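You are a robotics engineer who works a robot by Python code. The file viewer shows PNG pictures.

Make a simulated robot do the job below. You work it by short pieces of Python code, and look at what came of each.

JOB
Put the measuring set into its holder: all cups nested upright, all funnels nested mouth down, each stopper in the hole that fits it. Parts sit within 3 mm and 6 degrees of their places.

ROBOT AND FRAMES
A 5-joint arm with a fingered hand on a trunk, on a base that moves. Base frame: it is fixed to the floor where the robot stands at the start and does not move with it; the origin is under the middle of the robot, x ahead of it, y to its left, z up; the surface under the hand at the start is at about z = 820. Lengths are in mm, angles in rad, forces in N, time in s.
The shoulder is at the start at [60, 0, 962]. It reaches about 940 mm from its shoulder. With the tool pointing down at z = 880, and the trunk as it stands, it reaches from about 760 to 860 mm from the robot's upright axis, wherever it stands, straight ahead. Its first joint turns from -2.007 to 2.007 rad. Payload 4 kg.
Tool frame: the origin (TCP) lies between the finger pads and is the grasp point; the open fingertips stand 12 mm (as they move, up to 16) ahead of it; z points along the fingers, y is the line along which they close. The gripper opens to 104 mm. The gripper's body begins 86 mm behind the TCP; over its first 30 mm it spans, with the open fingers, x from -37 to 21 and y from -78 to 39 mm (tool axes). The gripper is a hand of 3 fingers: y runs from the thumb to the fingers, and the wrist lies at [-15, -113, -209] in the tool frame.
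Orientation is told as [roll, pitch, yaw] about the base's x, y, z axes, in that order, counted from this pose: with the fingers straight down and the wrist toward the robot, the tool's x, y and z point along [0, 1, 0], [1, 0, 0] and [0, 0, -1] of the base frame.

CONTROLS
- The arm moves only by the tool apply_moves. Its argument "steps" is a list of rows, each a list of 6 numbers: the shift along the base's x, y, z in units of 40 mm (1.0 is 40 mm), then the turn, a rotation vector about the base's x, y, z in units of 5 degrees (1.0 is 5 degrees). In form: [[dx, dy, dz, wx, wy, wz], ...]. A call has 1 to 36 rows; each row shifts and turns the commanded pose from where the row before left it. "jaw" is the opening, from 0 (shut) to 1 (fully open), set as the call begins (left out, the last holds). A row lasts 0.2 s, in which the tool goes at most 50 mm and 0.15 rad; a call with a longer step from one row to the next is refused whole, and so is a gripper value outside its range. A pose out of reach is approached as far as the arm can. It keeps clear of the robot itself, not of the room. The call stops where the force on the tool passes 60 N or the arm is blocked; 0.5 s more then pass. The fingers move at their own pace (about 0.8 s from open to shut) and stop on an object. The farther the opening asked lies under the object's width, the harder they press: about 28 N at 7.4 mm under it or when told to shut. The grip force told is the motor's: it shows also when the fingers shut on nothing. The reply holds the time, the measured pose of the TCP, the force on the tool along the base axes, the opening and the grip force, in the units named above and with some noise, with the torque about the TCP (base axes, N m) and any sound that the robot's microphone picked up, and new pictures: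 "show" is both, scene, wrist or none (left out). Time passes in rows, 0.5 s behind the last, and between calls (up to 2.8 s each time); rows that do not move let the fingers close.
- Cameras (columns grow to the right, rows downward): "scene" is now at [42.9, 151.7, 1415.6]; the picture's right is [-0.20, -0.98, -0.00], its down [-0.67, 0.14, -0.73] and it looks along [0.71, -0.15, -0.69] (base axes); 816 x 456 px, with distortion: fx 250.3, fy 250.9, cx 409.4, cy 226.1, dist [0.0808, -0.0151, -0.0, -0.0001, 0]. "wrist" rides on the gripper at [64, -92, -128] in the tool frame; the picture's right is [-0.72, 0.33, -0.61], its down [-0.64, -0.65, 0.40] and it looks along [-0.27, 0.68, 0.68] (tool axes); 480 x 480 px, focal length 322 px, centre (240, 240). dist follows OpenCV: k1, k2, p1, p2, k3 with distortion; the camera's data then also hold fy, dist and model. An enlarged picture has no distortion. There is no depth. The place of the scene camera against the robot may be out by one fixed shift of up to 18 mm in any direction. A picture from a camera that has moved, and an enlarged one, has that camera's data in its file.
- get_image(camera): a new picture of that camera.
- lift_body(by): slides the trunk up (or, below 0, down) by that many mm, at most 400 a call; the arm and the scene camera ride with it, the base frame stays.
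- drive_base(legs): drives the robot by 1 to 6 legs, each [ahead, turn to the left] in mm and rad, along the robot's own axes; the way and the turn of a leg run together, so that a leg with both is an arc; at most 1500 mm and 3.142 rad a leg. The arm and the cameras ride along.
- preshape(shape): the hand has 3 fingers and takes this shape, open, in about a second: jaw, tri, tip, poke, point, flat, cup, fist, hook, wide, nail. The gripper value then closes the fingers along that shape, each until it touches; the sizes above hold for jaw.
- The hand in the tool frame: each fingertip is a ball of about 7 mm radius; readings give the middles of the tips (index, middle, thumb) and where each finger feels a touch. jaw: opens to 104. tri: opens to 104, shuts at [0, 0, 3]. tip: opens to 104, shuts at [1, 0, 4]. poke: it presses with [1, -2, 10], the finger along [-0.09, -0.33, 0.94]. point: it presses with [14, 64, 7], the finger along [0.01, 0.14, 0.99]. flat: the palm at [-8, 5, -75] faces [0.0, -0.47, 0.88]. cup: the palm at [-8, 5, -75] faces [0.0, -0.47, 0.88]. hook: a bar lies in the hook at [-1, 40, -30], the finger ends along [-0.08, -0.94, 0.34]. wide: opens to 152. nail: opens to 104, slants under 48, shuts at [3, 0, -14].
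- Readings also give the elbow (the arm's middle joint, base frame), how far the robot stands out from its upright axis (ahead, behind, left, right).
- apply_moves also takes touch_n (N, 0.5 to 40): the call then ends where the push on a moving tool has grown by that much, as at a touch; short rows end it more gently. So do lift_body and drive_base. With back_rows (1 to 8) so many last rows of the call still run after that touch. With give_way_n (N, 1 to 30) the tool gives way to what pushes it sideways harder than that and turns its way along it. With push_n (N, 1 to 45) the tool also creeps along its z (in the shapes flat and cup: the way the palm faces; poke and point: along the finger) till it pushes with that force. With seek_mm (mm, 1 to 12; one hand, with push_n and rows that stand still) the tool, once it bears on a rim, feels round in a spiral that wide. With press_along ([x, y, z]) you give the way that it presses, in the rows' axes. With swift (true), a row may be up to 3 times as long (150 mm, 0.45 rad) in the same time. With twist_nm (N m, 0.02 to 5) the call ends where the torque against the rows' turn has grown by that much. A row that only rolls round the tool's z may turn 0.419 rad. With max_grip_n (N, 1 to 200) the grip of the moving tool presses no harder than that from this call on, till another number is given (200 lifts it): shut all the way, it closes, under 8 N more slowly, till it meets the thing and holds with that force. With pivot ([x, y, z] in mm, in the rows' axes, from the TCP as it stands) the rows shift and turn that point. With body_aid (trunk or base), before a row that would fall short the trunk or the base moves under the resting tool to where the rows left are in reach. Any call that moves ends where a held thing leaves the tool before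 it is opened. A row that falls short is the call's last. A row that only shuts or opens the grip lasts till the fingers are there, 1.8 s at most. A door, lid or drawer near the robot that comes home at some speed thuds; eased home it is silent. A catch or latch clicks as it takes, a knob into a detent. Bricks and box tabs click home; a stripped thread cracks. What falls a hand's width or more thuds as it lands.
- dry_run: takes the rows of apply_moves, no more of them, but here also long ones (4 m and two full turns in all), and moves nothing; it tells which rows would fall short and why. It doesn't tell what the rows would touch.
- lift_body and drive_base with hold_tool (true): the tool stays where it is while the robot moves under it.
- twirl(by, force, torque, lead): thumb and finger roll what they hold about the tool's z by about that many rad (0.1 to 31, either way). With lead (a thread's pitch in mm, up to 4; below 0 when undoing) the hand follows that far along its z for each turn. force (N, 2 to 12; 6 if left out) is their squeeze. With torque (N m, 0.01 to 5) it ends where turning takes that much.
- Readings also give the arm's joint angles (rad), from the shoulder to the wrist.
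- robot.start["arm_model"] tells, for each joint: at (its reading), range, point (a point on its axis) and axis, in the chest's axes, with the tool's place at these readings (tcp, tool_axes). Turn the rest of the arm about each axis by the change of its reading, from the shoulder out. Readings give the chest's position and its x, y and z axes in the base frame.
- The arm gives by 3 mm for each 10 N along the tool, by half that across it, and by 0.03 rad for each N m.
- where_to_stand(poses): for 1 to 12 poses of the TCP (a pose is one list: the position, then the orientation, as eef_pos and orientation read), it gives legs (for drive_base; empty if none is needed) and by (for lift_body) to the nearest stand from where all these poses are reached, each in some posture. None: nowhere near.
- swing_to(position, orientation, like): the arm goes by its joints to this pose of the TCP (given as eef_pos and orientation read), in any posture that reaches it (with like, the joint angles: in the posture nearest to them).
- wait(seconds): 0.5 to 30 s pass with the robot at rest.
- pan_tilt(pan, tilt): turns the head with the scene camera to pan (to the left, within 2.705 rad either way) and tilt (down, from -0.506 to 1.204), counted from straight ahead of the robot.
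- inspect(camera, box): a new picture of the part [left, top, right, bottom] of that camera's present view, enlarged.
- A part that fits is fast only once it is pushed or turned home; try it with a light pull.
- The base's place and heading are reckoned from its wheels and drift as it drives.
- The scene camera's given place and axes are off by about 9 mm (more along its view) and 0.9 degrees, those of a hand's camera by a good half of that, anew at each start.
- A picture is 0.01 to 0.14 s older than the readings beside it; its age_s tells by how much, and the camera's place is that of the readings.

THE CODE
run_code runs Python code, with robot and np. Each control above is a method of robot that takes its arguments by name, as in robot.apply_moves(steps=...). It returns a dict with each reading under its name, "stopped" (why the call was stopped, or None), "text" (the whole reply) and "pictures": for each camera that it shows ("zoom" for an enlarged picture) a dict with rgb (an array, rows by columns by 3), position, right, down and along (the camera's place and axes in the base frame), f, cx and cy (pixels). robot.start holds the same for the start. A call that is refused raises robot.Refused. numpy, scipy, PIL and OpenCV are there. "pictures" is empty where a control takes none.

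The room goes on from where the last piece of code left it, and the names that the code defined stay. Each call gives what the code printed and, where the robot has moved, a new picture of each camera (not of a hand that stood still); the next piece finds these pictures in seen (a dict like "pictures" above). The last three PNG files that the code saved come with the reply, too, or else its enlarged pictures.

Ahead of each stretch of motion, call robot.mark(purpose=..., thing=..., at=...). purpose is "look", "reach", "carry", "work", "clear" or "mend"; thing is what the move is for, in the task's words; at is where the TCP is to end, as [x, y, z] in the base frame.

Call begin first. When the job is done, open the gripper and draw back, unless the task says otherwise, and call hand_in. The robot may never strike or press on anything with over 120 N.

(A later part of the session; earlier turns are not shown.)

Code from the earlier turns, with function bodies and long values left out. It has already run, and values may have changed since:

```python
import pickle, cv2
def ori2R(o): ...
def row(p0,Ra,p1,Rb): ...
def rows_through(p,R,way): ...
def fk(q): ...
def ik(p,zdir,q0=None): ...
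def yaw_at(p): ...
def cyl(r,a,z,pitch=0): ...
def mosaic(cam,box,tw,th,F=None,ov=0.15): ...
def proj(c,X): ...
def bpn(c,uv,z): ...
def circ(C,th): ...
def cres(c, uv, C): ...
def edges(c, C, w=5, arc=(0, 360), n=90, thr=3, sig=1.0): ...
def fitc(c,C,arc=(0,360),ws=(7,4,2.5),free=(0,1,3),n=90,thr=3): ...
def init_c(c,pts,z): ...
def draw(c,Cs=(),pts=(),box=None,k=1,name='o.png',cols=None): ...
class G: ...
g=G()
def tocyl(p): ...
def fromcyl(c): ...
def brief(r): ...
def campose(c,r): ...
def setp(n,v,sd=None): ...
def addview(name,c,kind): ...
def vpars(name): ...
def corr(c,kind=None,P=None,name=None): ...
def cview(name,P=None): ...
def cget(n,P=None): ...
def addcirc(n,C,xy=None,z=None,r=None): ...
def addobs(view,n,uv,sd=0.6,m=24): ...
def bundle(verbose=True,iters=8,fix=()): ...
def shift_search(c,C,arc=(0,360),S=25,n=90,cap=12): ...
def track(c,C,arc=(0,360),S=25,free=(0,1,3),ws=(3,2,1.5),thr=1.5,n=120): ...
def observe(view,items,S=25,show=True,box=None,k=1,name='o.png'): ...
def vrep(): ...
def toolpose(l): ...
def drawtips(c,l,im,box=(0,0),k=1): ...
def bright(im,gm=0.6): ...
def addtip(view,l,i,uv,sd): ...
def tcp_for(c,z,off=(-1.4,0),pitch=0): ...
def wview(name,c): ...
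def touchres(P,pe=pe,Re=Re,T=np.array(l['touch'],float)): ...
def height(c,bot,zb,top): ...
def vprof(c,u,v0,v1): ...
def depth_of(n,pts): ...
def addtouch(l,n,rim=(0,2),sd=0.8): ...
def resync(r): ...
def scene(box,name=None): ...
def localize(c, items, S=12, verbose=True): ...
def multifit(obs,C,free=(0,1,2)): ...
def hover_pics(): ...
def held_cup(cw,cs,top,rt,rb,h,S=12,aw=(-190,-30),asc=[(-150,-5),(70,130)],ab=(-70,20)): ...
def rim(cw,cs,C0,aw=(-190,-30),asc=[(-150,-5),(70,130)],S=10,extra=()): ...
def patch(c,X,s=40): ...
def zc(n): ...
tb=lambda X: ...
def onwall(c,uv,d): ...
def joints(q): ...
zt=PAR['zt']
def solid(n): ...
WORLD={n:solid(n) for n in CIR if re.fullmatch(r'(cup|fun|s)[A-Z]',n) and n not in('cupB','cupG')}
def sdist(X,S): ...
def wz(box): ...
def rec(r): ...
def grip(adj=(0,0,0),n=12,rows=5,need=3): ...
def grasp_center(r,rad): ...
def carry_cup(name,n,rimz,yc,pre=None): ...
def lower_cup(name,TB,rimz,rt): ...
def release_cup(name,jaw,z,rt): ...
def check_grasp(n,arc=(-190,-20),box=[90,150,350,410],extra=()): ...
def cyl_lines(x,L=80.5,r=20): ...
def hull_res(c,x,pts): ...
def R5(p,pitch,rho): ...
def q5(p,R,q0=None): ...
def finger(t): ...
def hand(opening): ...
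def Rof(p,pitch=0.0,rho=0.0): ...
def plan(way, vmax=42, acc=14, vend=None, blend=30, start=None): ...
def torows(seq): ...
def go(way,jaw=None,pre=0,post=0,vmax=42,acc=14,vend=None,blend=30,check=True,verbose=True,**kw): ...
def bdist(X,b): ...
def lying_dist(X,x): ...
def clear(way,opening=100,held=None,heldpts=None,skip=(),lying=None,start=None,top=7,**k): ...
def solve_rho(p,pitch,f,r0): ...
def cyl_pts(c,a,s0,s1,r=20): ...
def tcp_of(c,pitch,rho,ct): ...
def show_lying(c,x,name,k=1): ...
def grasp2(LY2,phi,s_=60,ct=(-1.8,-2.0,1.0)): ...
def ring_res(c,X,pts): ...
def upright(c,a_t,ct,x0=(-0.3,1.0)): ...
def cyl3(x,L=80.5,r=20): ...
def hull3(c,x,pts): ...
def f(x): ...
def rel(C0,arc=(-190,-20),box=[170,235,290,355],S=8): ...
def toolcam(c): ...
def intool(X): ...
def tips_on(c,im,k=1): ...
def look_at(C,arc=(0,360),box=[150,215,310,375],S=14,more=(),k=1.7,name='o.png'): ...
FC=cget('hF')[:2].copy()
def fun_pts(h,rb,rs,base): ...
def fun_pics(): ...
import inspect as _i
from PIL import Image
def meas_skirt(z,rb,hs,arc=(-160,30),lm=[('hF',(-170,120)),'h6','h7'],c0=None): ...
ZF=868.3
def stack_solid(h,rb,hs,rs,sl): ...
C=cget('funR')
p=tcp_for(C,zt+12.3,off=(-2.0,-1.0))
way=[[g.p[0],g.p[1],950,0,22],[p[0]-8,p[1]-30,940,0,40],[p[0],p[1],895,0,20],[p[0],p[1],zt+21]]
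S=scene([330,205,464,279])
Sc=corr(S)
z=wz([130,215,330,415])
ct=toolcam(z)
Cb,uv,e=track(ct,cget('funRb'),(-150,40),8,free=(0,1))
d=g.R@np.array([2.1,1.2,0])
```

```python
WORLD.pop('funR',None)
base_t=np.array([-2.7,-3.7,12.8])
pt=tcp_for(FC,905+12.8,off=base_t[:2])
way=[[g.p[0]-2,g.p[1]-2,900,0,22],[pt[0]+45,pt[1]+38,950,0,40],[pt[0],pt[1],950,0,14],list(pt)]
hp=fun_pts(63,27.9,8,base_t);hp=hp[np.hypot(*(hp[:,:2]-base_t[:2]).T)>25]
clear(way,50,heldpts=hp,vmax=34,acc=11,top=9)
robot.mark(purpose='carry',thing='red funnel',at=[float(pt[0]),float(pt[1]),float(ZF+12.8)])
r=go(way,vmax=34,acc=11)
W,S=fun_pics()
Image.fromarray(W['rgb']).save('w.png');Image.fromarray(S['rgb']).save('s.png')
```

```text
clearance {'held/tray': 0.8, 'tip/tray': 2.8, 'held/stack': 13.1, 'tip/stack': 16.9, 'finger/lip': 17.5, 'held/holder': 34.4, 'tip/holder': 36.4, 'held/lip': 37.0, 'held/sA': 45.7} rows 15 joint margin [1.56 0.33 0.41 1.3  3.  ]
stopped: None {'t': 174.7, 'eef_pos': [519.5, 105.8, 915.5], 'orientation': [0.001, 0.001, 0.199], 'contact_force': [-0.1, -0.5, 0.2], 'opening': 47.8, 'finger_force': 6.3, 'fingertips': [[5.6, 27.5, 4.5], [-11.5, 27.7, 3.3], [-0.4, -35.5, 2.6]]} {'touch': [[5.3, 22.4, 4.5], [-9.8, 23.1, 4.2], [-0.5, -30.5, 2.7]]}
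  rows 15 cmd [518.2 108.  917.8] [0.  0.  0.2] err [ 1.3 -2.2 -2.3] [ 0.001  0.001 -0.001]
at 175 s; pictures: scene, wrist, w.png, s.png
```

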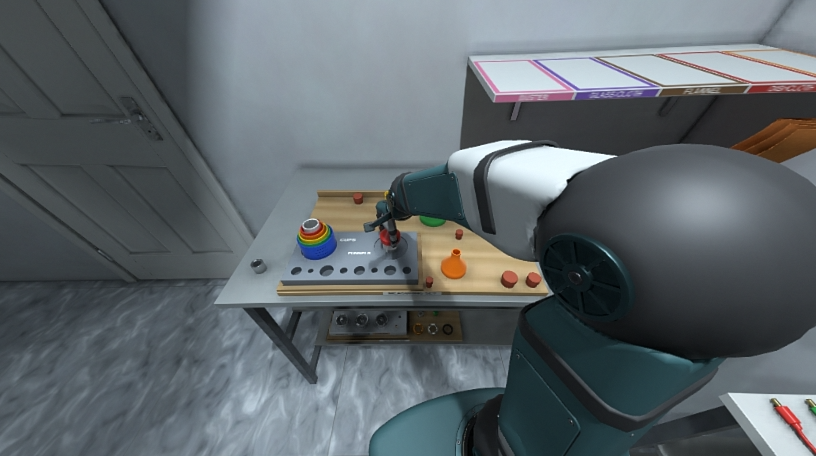

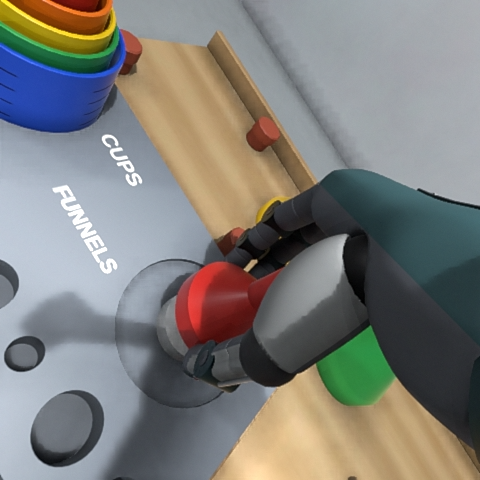

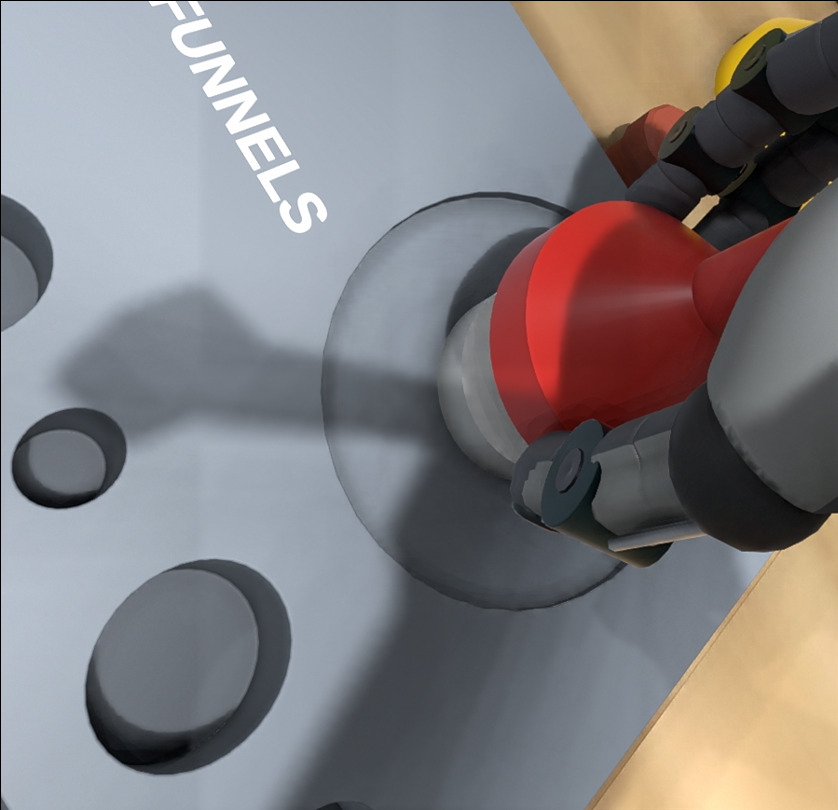

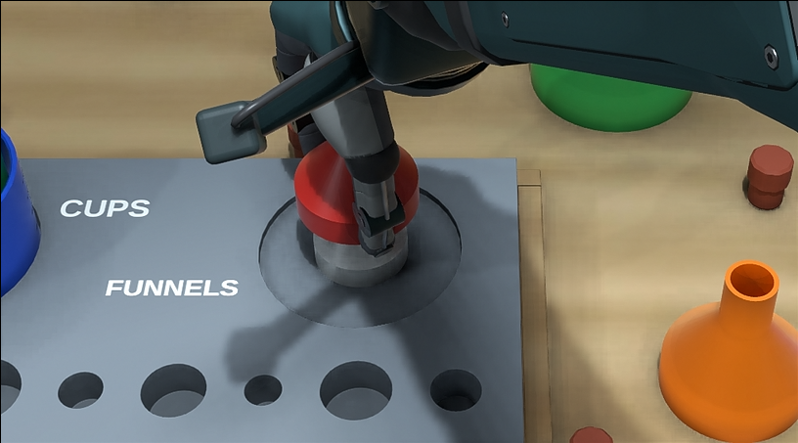

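```python
def two_view(Wc,Sc,C,arcw,arcs,S=6,free=(0,1)):
    a,ua,ea=track(Wc,C,arcw,S,free=(0,1));obs=[(Wc,ua)];ub=np.zeros((0,2));b=None
    if arcs is not None:
        b,ub,eb=track(Sc,C,arcs,min(S,4),free=(0,1));obs.append((Sc,ub))
    D,e=multifit(obs,C,free)
    print('  wrist',a.round(2),len(ua),'scene',None if b is None else b.round(2),len(ub),'both',D.round(2),round(e,2))
    return D,ua,ub
Wc=localize(W,[('hF',(-170,120)),'h6','h7']);Sc=corr(S)
l=g.log[-1];pe,Re=np.array(l['eef_pos']),ori2R(l['orientation']);b=pe+Re@base_t;print('pred base',b)
Dw,u1,v1=two_view(Wc,Sc,np.r_[FC,ZF,22],(-130,-30),(-90,70))
Db,u2,v2=two_view(Wc,Sc,np.r_[b,27.9],(-140,-30),(-90,0))
Dt,u3,v3=two_view(Wc,Sc,np.r_[b[:2],b[2]+13.3,27.9],(-200,-30),(-140,-20))
draw(Wc,[Dw,Db,Dt,np.r_[Db[:2],b[2]+39,8]],[u1,u2,u3],box=[350,100,800,620],k=1.8,name='o.png')
draw(Sc,[Dw,Db,Dt],[v1,v2,v3],box=[240,120,480,340],k=4,name='o2.png');
```

```text
lm hF [ 0.9  0.5  0.  -0.2] 76 0.36
   lm h6 [1.  0.3 0.  0. ] 120 0.09
   lm h7 [ 1.   0.4  0.  -0. ] 120 0.28
   pose corr [-0.07  0.52 -0.94] [-0.0009  0.0001  0.0004]
pred base [516.39170224 102.43185337 902.7010128 ]
  wrist [515.39 104.18 868.3   22.  ] 17 scene [515.22 103.99 868.3   22.  ] 43 both [515.24 104.12 868.3   22.  ] 0.13
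  wrist [516.26 103.79 902.7   27.9 ] 19 scene [516.4  103.53 902.7   27.9 ] 28 both [516.48 103.74 902.7   27.9 ] 0.14
  wrist [516.81 103.66 916.    27.9 ] 38 scene [517.23 103.67 916.    27.9 ] 40 both [517.01 103.66 916.    27.9 ] 0.09
at 175 s; pictures: o.png, o2.png
```

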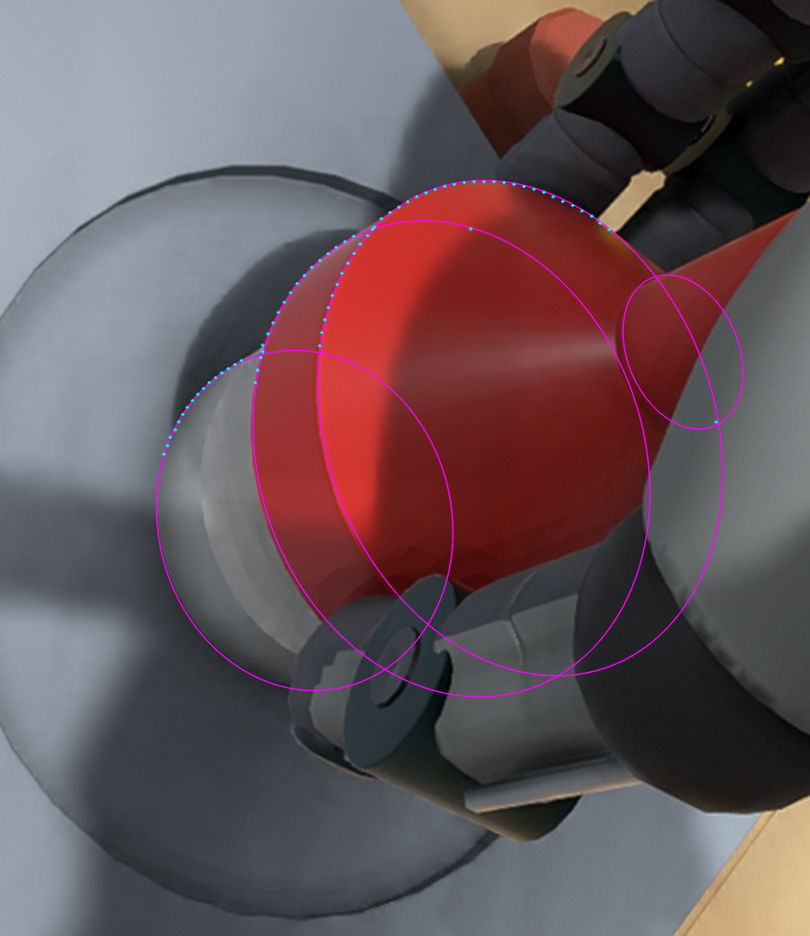

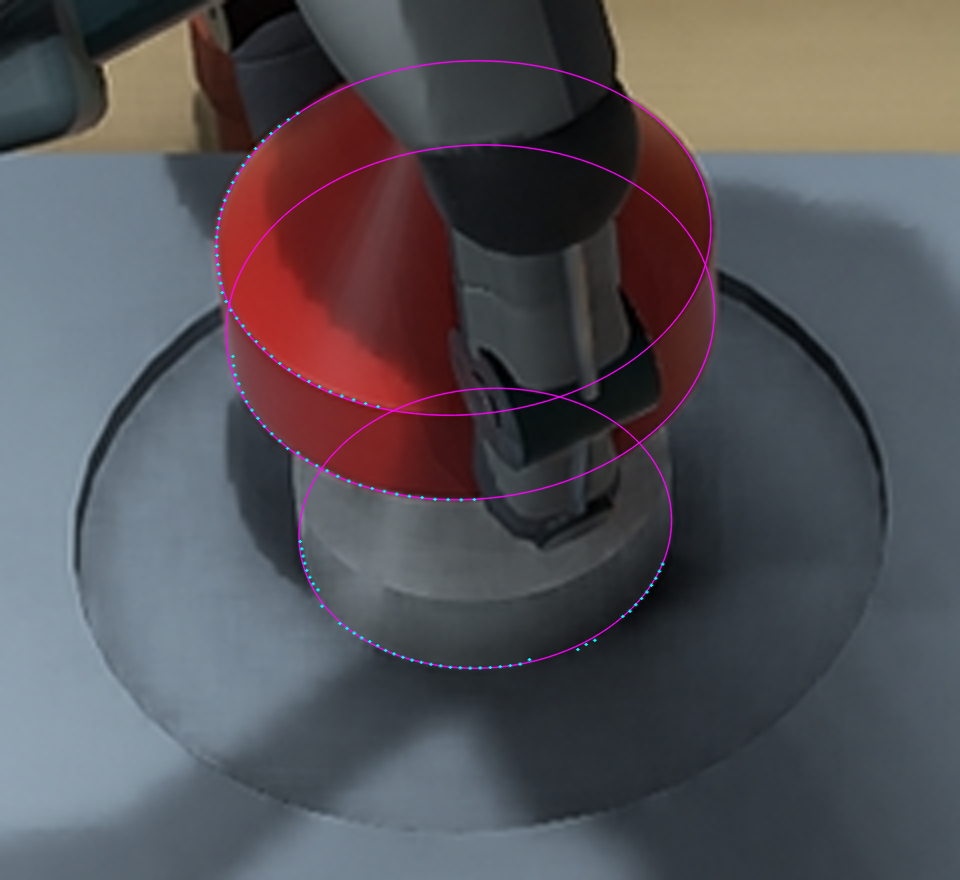

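```python
q=g.p+[-1.3,0.4,0]
r=go([[q[0],q[1],g.p[2]-12],[q[0],q[1],ZF+12.8-1.5]],touch_n=2,acc=5,vmax=8,blend=3,vend=2)
W,S=fun_pics();Wc=localize(W,[('hF',(-170,120)),'h6','h7'],verbose=False);Sc=corr(S)
l=g.log[-1];pe,Re=np.array(l['eef_pos']),ori2R(l['orientation']);b=pe+Re@base_t;print('pred base',b)
Db,u2,v2=two_view(Wc,Sc,np.r_[b,27.9],(-140,-30),(-90,0))
Dt,u3,v3=two_view(Wc,Sc,np.r_[b[:2],b[2]+13.3,27.9],(-200,-30),(-140,-20))
draw(Wc,[Db,Dt,cget('hF')],[u2,u3],box=[350,100,800,620],k=1.6,name='o.png')
draw(Sc,[Db,Dt,cget('hF')],[v2,v3],box=[240,140,480,340],k=4,name='o2.png');
```

```text
stopped: stopped in row 7: the force on the tool changed by as much as was asked; the commanded pose now lies on the row's line, as far along as the tool got {'t': 177.3, 'eef_pos': [518.1, 106.5, 879.1], 'orientation': [0.001, 0.001, 0.199], 'contact_force': [0.4, 0.7, 0.7], 'opening': 47.8, 'finger_force': 6.3, 'fingertips': [[5.6, 27.5, 4.5], [-11.5, 27.7, 3.3], [-0.4, -35.5, 2.6]]} {'touch': [[3.3, 22.8, 3.3], [-10.1, 22.3, 3.7], [-0.1, -31.0, 3.6]]}
  rows 7 cmd [516.9 108.4 879.1] [0.    0.    0.201] err [ 1.2 -1.9  0. ] [ 0.001  0.001 -0.002]
pred base [514.99170224 103.13185337 866.3010128 ]
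  wrist [515.16 103.3  866.3   27.9 ] 19 scene [515.22 103.24 866.3   27.9 ] 30 both [515.25 103.29 866.3   27.9 ] 0.06
  wrist [515.61 103.21 879.6   27.9 ] 37 scene [515.78 103.27 879.6   27.9 ] 40 both [515.69 103.23 879.6   27.9 ] 0.06
at 177 s; pictures: scene, wrist, o.png, o2.png
```

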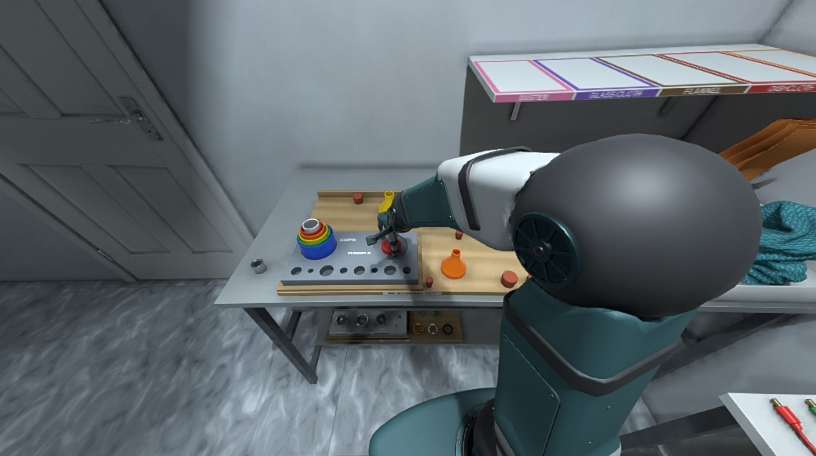

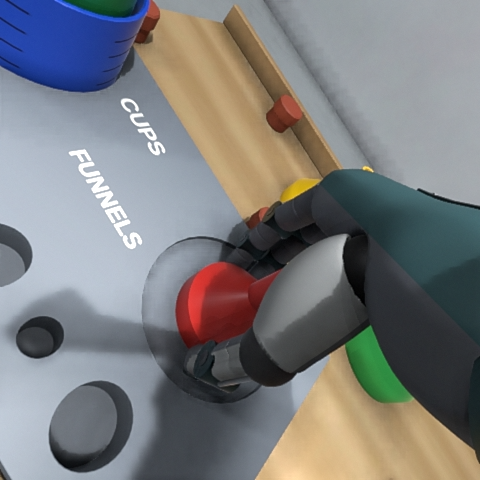

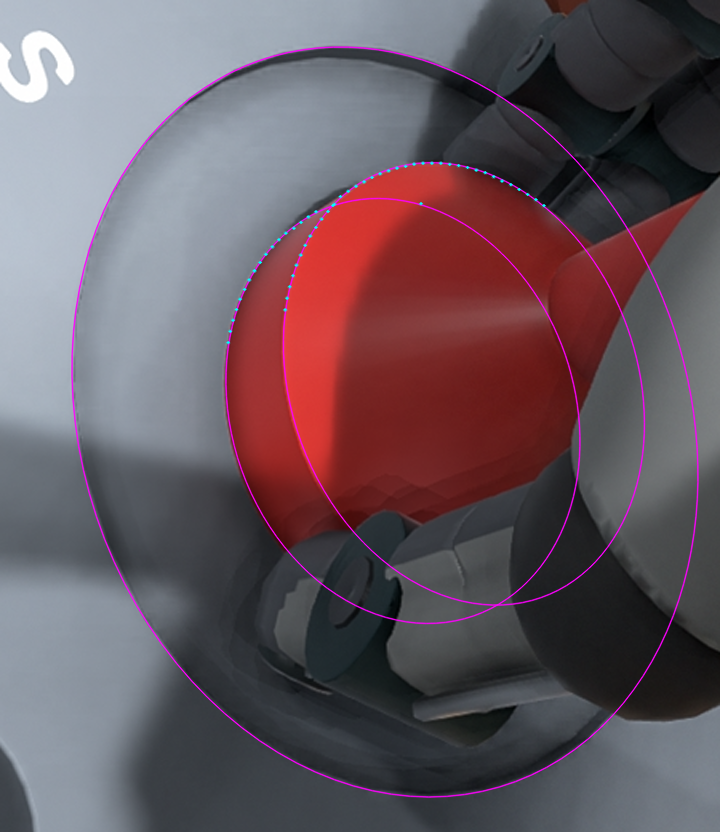

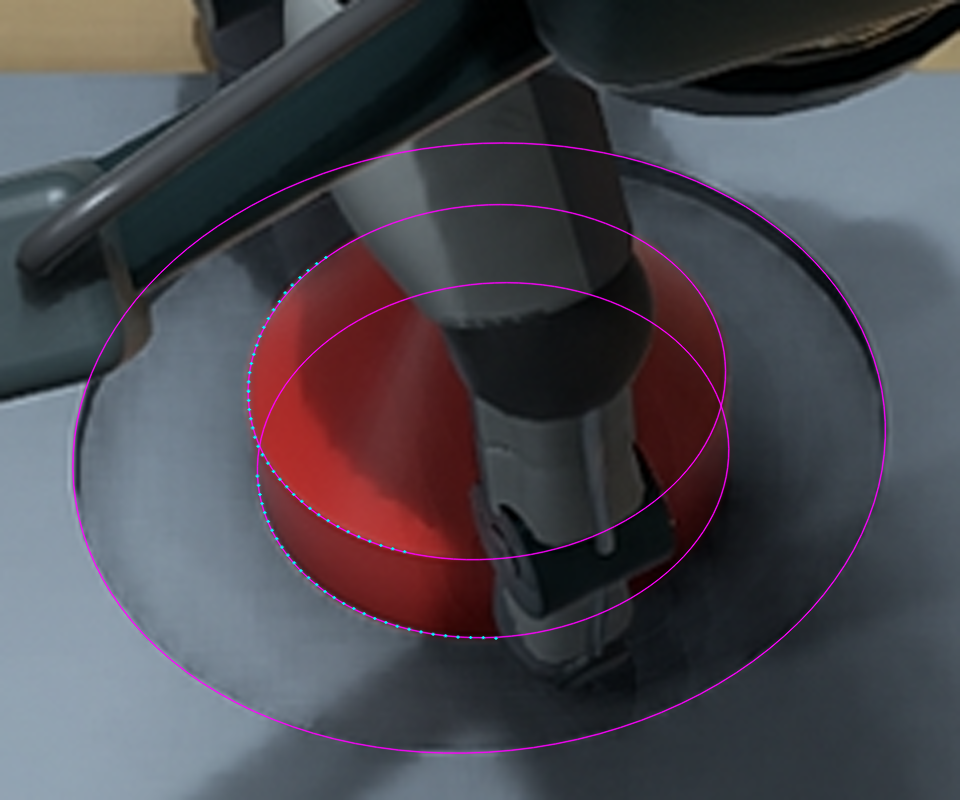

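```python
Wc=localize(W,[('hF',(-170,120)),'h6','h7'])
Db,u2,v2=two_view(Wc,Sc,np.r_[b,27.9],(-170,-30),(-90,10),free=(0,1,2))
Dt,u3,v3=two_view(Wc,Sc,np.r_[b[:2],b[2]+13.3,27.9],(-200,40),(-140,-20),free=(0,1,2))
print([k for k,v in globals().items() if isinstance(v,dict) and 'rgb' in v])
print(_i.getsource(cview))
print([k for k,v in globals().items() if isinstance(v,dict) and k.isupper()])
```

```text
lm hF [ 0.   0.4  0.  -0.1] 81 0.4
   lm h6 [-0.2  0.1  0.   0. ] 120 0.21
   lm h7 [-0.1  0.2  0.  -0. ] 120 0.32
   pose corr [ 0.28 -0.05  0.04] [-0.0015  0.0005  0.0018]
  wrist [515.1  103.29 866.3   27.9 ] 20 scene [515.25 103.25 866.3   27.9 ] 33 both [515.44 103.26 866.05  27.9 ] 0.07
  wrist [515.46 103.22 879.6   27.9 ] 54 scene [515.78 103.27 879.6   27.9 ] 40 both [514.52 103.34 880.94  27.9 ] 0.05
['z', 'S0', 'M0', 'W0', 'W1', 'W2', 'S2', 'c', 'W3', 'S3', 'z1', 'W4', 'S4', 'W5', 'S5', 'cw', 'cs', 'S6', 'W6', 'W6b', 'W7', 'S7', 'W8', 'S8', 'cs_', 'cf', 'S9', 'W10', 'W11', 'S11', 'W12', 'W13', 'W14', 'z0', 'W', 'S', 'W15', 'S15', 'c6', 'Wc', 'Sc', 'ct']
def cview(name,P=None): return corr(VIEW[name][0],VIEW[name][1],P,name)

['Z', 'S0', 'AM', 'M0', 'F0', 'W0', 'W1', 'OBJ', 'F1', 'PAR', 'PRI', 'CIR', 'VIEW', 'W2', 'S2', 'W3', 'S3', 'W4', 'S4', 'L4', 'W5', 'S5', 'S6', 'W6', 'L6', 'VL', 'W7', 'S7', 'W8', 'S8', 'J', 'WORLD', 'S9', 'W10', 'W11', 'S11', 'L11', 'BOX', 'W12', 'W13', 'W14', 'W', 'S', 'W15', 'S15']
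at 177 s; pictures: none, as the robot has not moved
```

```python
ims=[]
for n in ['M0','W0','W1','W2','W3','W4','W5','W6','W7','W8','W10','W11','W12','W13','W14','W15','S15']:
    c=globals()[n]
    try: cc=corr(c)
    except Exception as e: print(n,e);continue
    uv=proj(cc,np.r_[FC,866.5])[0];h,w=c['rgb'].shape[:2];dist=np.linalg.norm(np.r_[FC,866.5]-cc['position']);rad=30*c['f']/dist
    ok=(np.r_[FC,866.5]-cc['position'])@cc['along']>0 and rad*0.5<uv[0]<w-rad*0.5 and rad*0.5<uv[1]<h-rad*0.5
    print(n,uv.round(0),(w,h),round(dist),round(rad),ok,cc['position'].round(0))
    if ok:
        M=np.array([[200/rad,0,200-200/rad*uv[0]],[0,200/rad,200-200/rad*uv[1]]]);im=cv2.warpAffine(c['rgb'],M,(400,400),flags=cv2.INTER_CUBIC);cv2.putText(im,n,(5,20),0,0.7,(255,0,0),2);ims.append(im)
while len(ims)%3: ims.append(np.zeros((400,400,3),np.uint8))
Image.fromarray(np.vstack([np.hstack(ims[i:i+3]) for i in range(0,len(ims),3)])).save('o.png')
```

```text
M0 [721. 473.] (1720, 811) 715 63 True [  43.  147. 1402.]
W0 [3109. -610.] (600, 810) 663 44 False [ 327. -458. 1162.]
W1 [-2000.   411.] (854, 1298) 379 87 False [ 409. -101. 1167.]
W2 [-2331.  -159.] (978, 1230) 288 94 False [ 401.  -82. 1054.]
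W3 [-2590.  -472.] (978, 1230) 271 100 False [ 397.  -78. 1028.]
W4 [ 755. 1343.] (1342, 782) 303 89 False [ 437.  308. 1076.]
W5 [ 859. 1448.] (838, 782) 281 96 False [ 440.  307. 1046.]
W6 [  95. 2381.] (922, 922) 238 113 False [ 571.  247. 1049.]
W7 [ 602. 1231.] (810, 810) 343 79 False [ 436.  306. 1132.]
W8 [ 770. 1343.] (810, 810) 297 91 False [ 435.  304. 1072.]
W10 [-140.  574.] (894, 894) 215 125 False [ 435.   41. 1056.]
W11 [ 322. 1345.] (1093, 974) 353 93 False [ 498.  256. 1185.]
W12 [-848. 1703.] (838, 838) 129 210 False [465. 183. 956.]
W13 [-766. 1679.] (671, 671) 106 254 False [468. 175. 930.]
W14 [1261. 1695.] (671, 754) 229 118 False [ 570.  217. 1058.]
W15 [ 91. 570.] (922, 1118) 221 122 True [ 445.   85. 1075.]
S15 [123. 253.] (796, 477) 715 63 True [  43.  147. 1402.]
at 177 s; pictures: o.png
```

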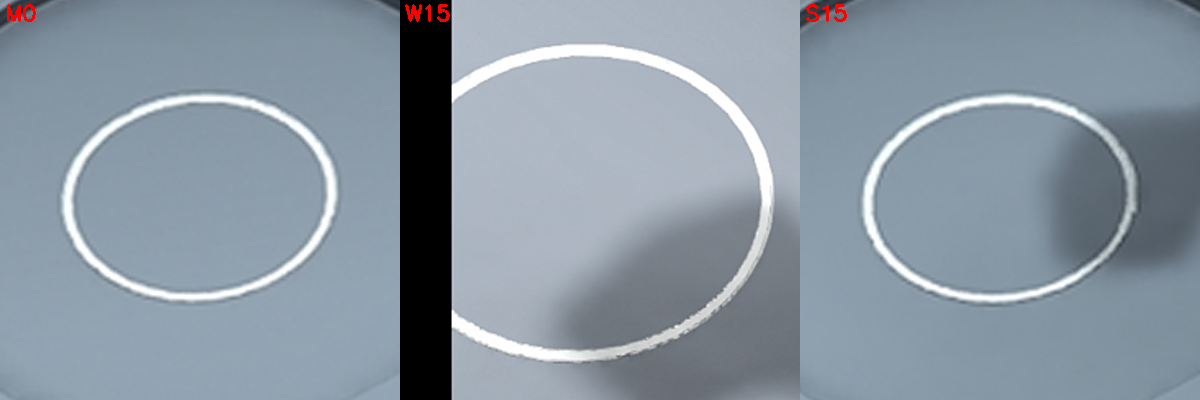

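```python
H=cget('hF')
draw(Wc,[H]+[np.r_[H[:2],H[2]-d,H[3]] for d in(2,4)],box=[440,110,680,220],k=5,name='o.png',cols=[(255,0,255),(0,255,0),(255,255,0)])
draw(Sc,[H]+[np.r_[H[:2],H[2]-d,H[3]] for d in(2,4)],box=[370,165,475,265],k=8,name='o2.png',cols=[(255,0,255),(0,255,0),(255,255,0)]);
```

```text
at 177 s; pictures: o.png, o2.png
```

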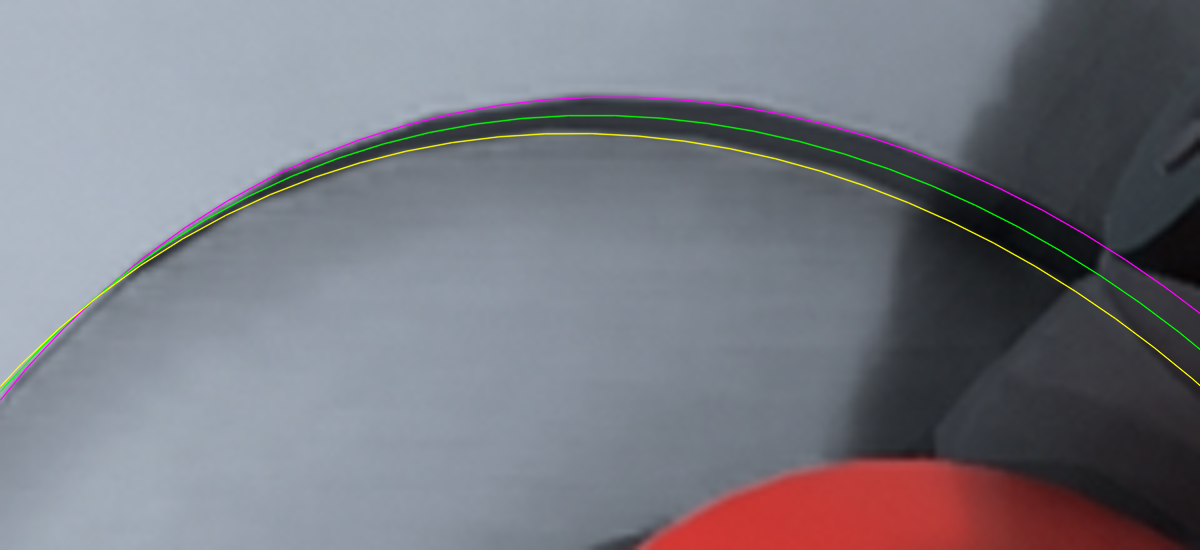

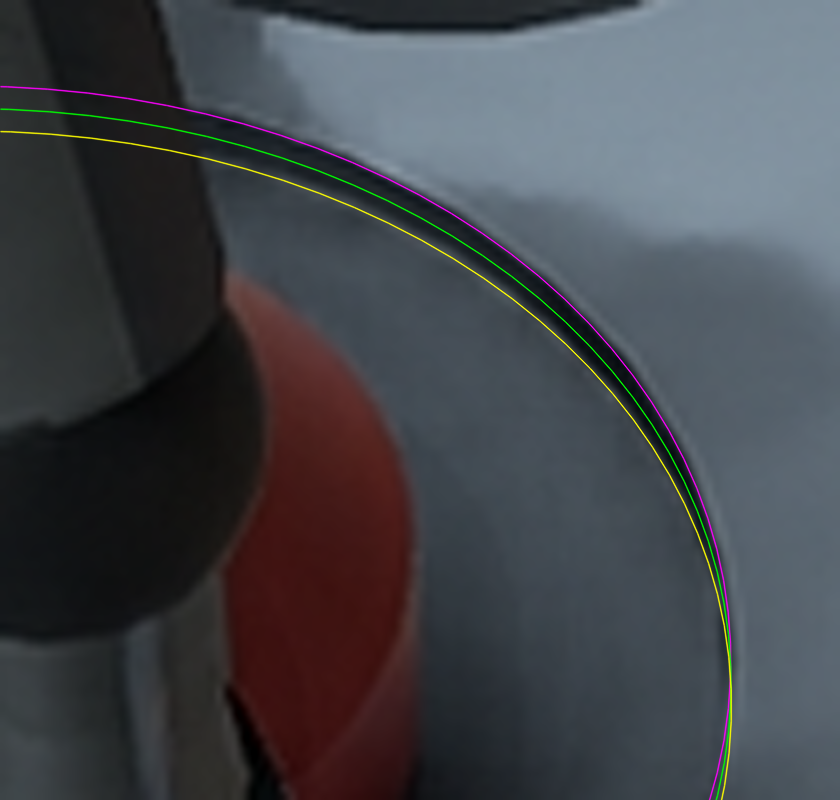

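```python
ZF=866.8;FC=cget('hF')[:2].copy()
r=go([g.p+[0.1,1.4,0.2]],check=False)
def seated(rb,hs,lm=[('hF',(-170,120)),'h6','h7'],z=None,arcs=((-170,-30),(-90,10),(-200,20),(-140,-20))):
    W,S=fun_pics();Wc=localize(W,lm,verbose=False);Sc=corr(S);z=ZF if z is None else z
    Db,u2,v2=two_view(Wc,Sc,np.r_[FC,z,rb],arcs[0],arcs[1])
    Dt,u3,v3=two_view(Wc,Sc,np.r_[FC,z+hs,rb],arcs[2],arcs[3])
    draw(Wc,[Db,Dt,cget('hF')],[u2,u3],box=[300,80,830,640],k=1.5,name='o.png')
    draw(Sc,[Db,Dt,cget('hF')],[v2,v3],box=[240,120,480,340],k=3.5,name='o2.png');return Db,Dt,Wc,Sc
Db,Dt,Wc,Sc=seated(27.9,13.5)
WORLD['stack']=stack_solid(63,27.9,13.5,8,24)
C=cget('funO')
p=tcp_for(C,zt+14,off=(-2.0,-1.5));print(p,np.hypot(p[0]-59.2,p[1]))
way=[[g.p[0],g.p[1],950,0,25],[p[0]+6,p[1]+22,945,0,35],[p[0],p[1],900,0,20],[p[0],p[1],zt+22]]
clear(way,82,top=10)
print(robot.dry_run(steps=torows(plan(way+[list(p)])))['text'])
```

```text
stopped: None {'t': 177.8, 'eef_pos': [517.9, 108.4, 879.7], 'orientation': [0.001, 0.001, 0.199], 'contact_force': [-0.3, -0.5, 0.4], 'opening': 47.8, 'finger_force': 6.4, 'fingertips': [[5.6, 27.5, 4.5], [-11.5, 27.7, 3.3], [-0.4, -35.5, 2.6]]} {'touch': [[4.2, 23.3, 3.7], [-10.8, 23.3, 4.7], [-0.7, -31.3, 2.9]]}
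  rows 1 cmd [517.  109.8 879.3] [0.    0.    0.204] err [ 0.9 -1.4  0.4] [ 0.001  0.001 -0.005]
  wrist [514.94 104.24 866.8   27.9 ] 19 scene [514.99 104.15 866.8   27.9 ] 33 both [515.   104.21 866.8   27.9 ] 0.08
  wrist [515.1  104.19 880.3   27.9 ] 55 scene [515.34 104.19 880.3   27.9 ] 40 both [515.19 104.2  880.3   27.9 ] 0.06
[427.59928401 -50.96533353 855.55321181] 371.9079155886524
clearance {'tip/holder': -2.1, 'tip/funO': 6.5, 'tip/stack': 10.3, 'tip/tray': 11.2, 'tip/strip': 17.9, 'tip/sC': 24.4, 'finger/sD': 48.2, 'thumb/sF': 51.2, 'tip/funY': 87.7, 'thumb/sG': 107.2} rows 11 joint margin [1.75 0.1  0.04 1.61 3.  ]
every row is in reach
fingertips at the last pose, as now bent (base frame): [[456.0, -51.0, 852.0], [454.0, -68.0, 851.0], [393.0, -46.0, 852.0]]
at 178 s; pictures: scene, wrist, o.png, o2.png
```

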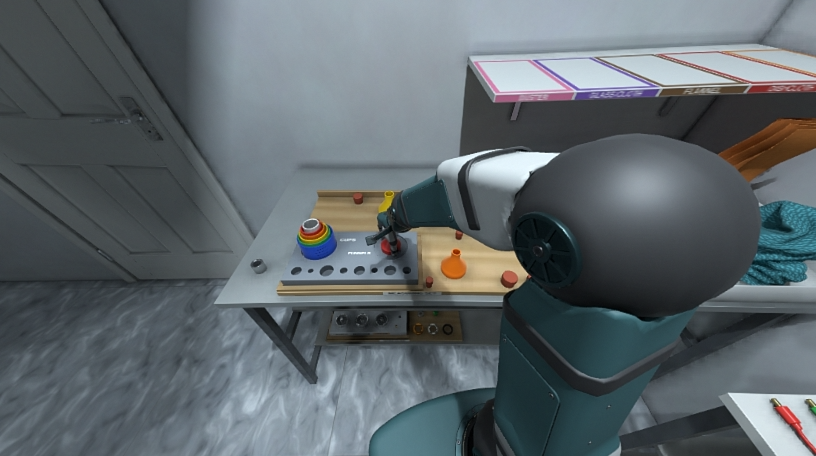

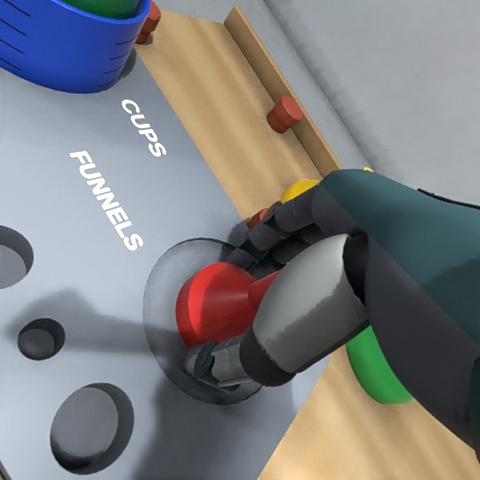

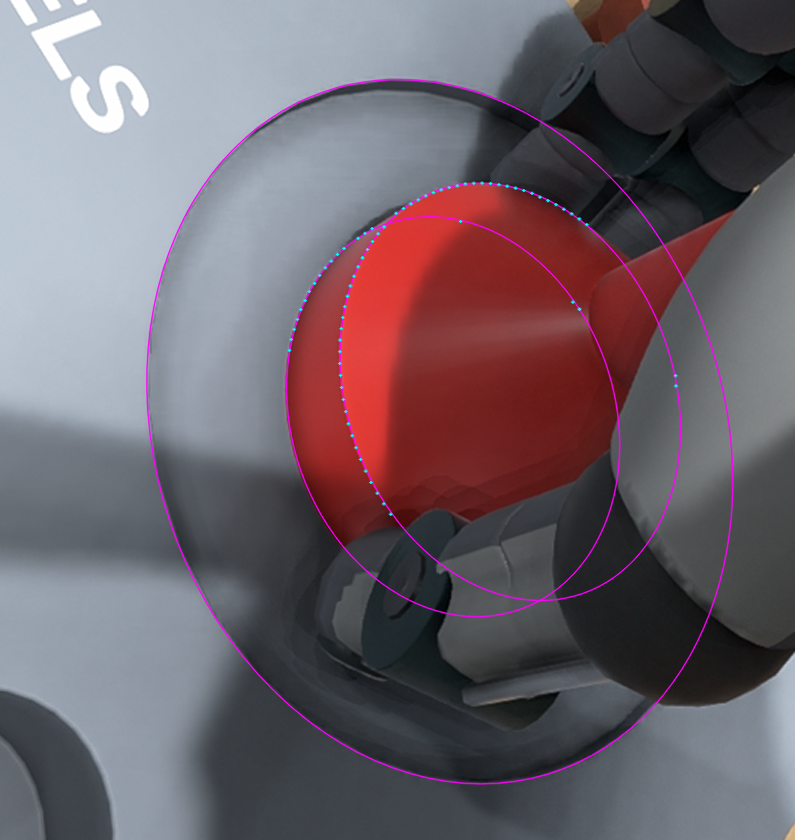

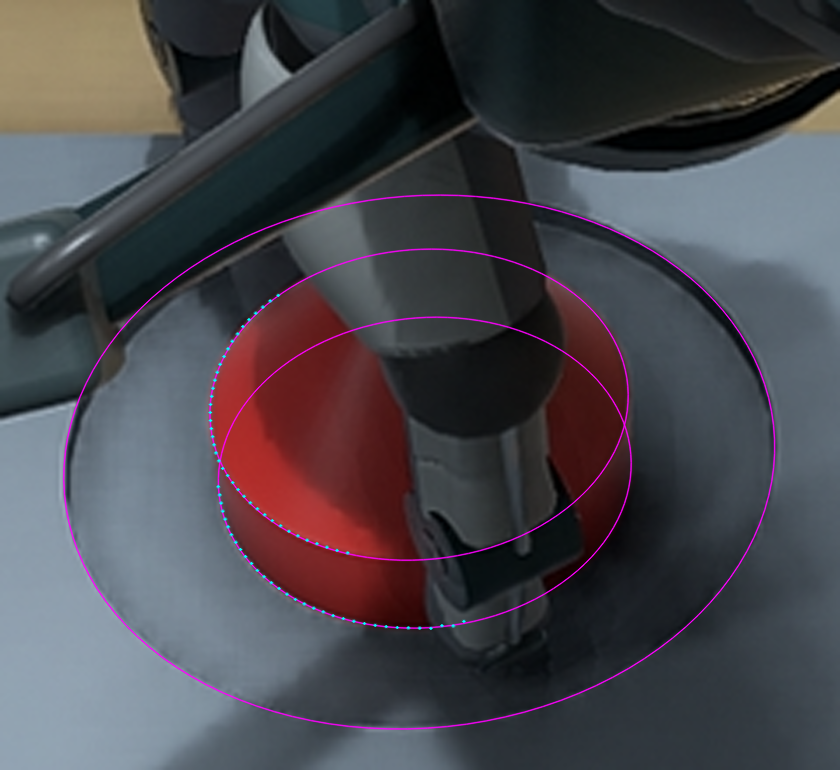

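```python
b0=g.p+g.R@np.array([0,-1.0,0])
way=[[b0[0],b0[1],g.p[2]+10,0,4],[b0[0],b0[1],950,0,25],[p[0]+6,p[1]+22,945,0,35],[p[0],p[1],915,0,20],[p[0],p[1],zt+40]]
clear(way,66,top=6)
robot.mark(purpose='reach',thing='orange funnel',at=[float(v) for v in p])
r=go(way,jaw=0.64,pre=1,acc=12)
Cb=cget('funOb')
o=look_at(Cb,arc=(-150,40),box=[100,215,330,445],S=10,more=[cget('funO'),np.r_[Cb[:2],Cb[2]+15.4,Cb[3]]])
S=scene([330,205,464,279]);Sc=corr(S)
draw(Sc,[np.r_[FC,ZF+63,8],cget('hF'),np.r_[FC,ZF,27.9]],box=[220,80,480,340],k=3.5,name='o2.png');
```

```text
clearance {'tip/holder': -2.1, 'tip/stack': 2.4, 'tip/funO': 9.7, 'tip/strip': 17.9, 'tip/tray': 26.9, 'finger/sC': 31.1} rows 10 joint margin [1.75 0.07 0.06 1.6  3.  ]
stopped: None {'t': 181.3, 'eef_pos': [428.4, -53.2, 881.3], 'orientation': [0.0, -0.003, -0.18], 'contact_force': [0.8, 0.0, -0.7], 'opening': 67.4, 'finger_force': 0.0, 'fingertips': [[5.9, 39.8, 4.6], [-11.4, 40.3, 4.2], [-0.2, -40.9, 3.3]]} {}
  rows 12 cmd [427.6 -51.  881.6] [ 0.     0.    -0.177] err [ 0.8 -2.2 -0.3] [-0.001 -0.003 -0.003]
  in tool: seen [-1.  -2.6 40.1] map [ 0.1 -2.8 40.1] | world seen [427.1 -54.  841.2  33.9] map [425.8 -52.7 841.2  33.9] 0.31
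at 181 s; pictures: scene, wrist, o.png, o2.png
```

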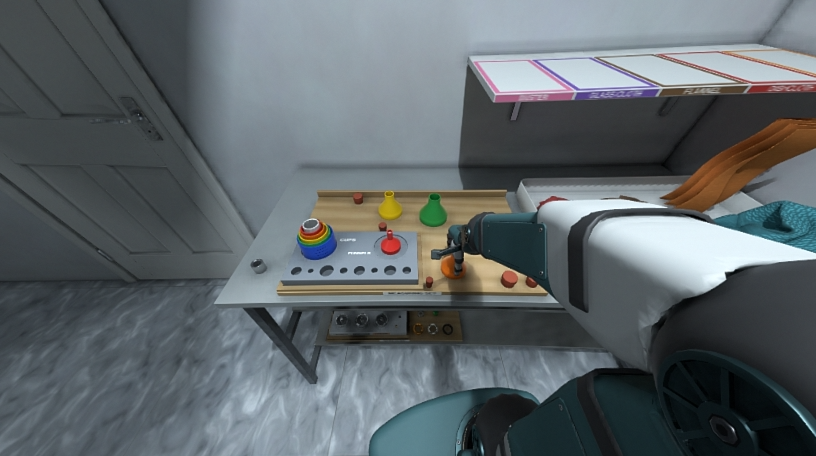

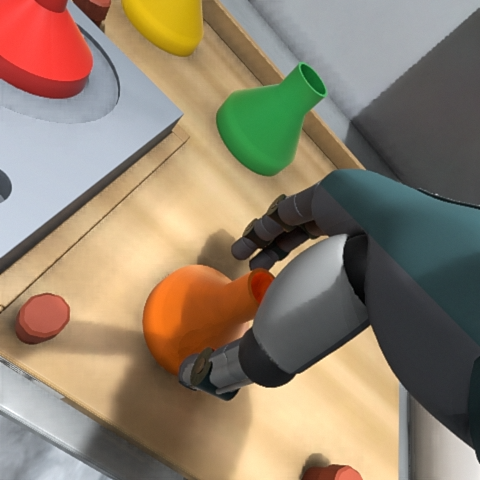

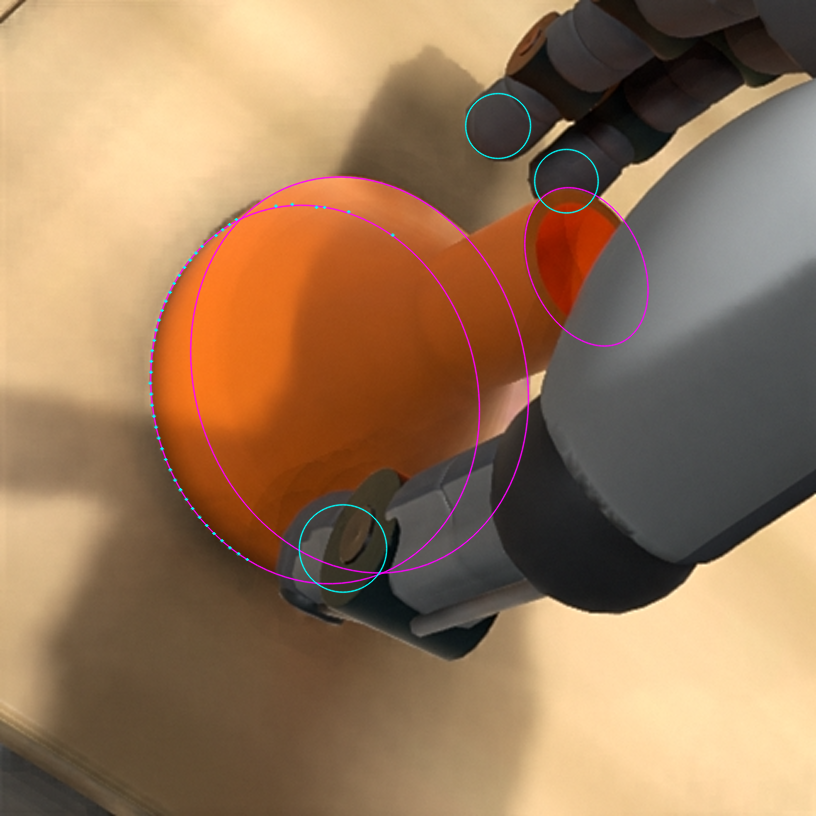

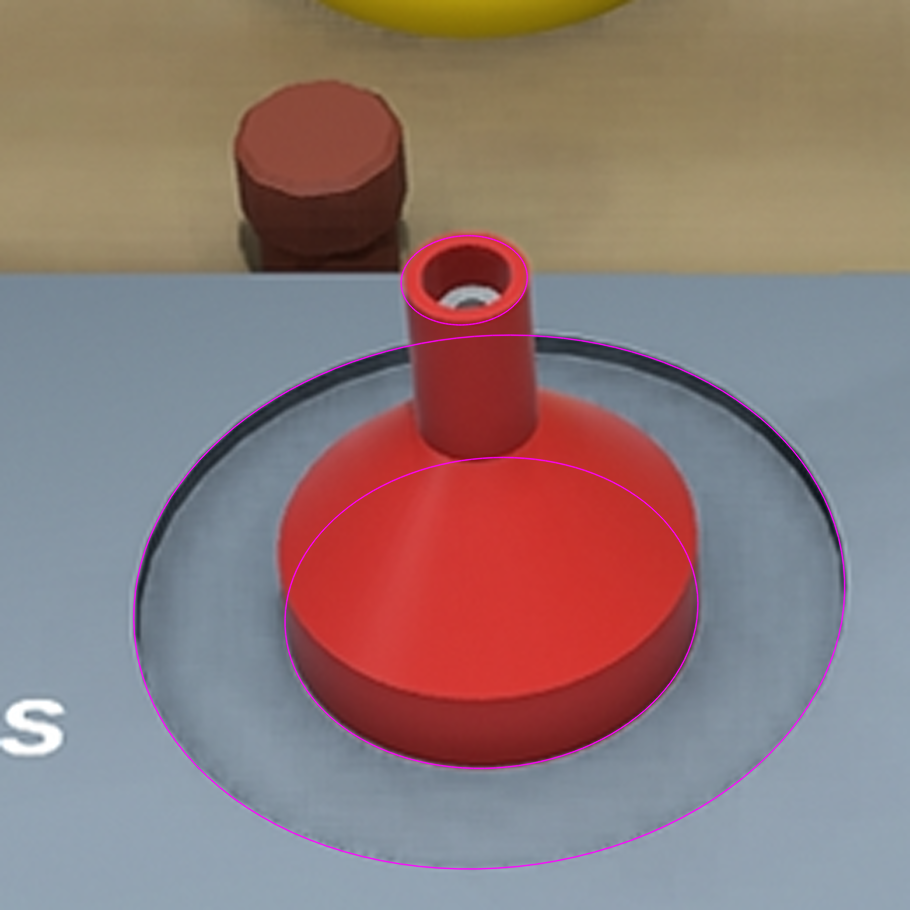

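```python
z=corr(wz([205,50,345,190]));Cg=cget('funGb');D,uv,e=track(z,Cg,(-150,40),10,free=(0,1));print(D,Cg)
a=draw(z,[D]+[np.r_[D[:2],D[2]+h,D[3]] for h in(15,19.2)],k=1.3,name=None,cols=[(255,0,255),(255,255,0),(255,0,0)])
Image.fromarray(np.hstack([a,cv2.resize(bright(z['rgb']) if 0 else z['rgb'],(a.shape[1],a.shape[0]))])).save('o.png')
S=scene([370,180,504,290]);Sc=corr(S);Cy=cget('funYb');Co=cget('funOb')
draw(Sc,[Cy,np.r_[Cy[:2],Cy[2]+17.3,Cy[3]],Co,np.r_[Co[:2],Co[2]+15.4,Co[3]],Cg,np.r_[Cg[:2],Cg[2]+19.2,Cg[3]]],k=1.6,name='o2.png')
Image.fromarray(cv2.resize(S['rgb'],None,fx=1.6,fy=1.6,interpolation=cv2.INTER_CUBIC)).save('o3.png')
```

```text
[642.2446899  -56.54181426 841.23605438  45.97793562] [639.72898219 -55.28010557 841.23605438  45.97793562]
at 181 s; pictures: o.png, o2.png, o3.png
```

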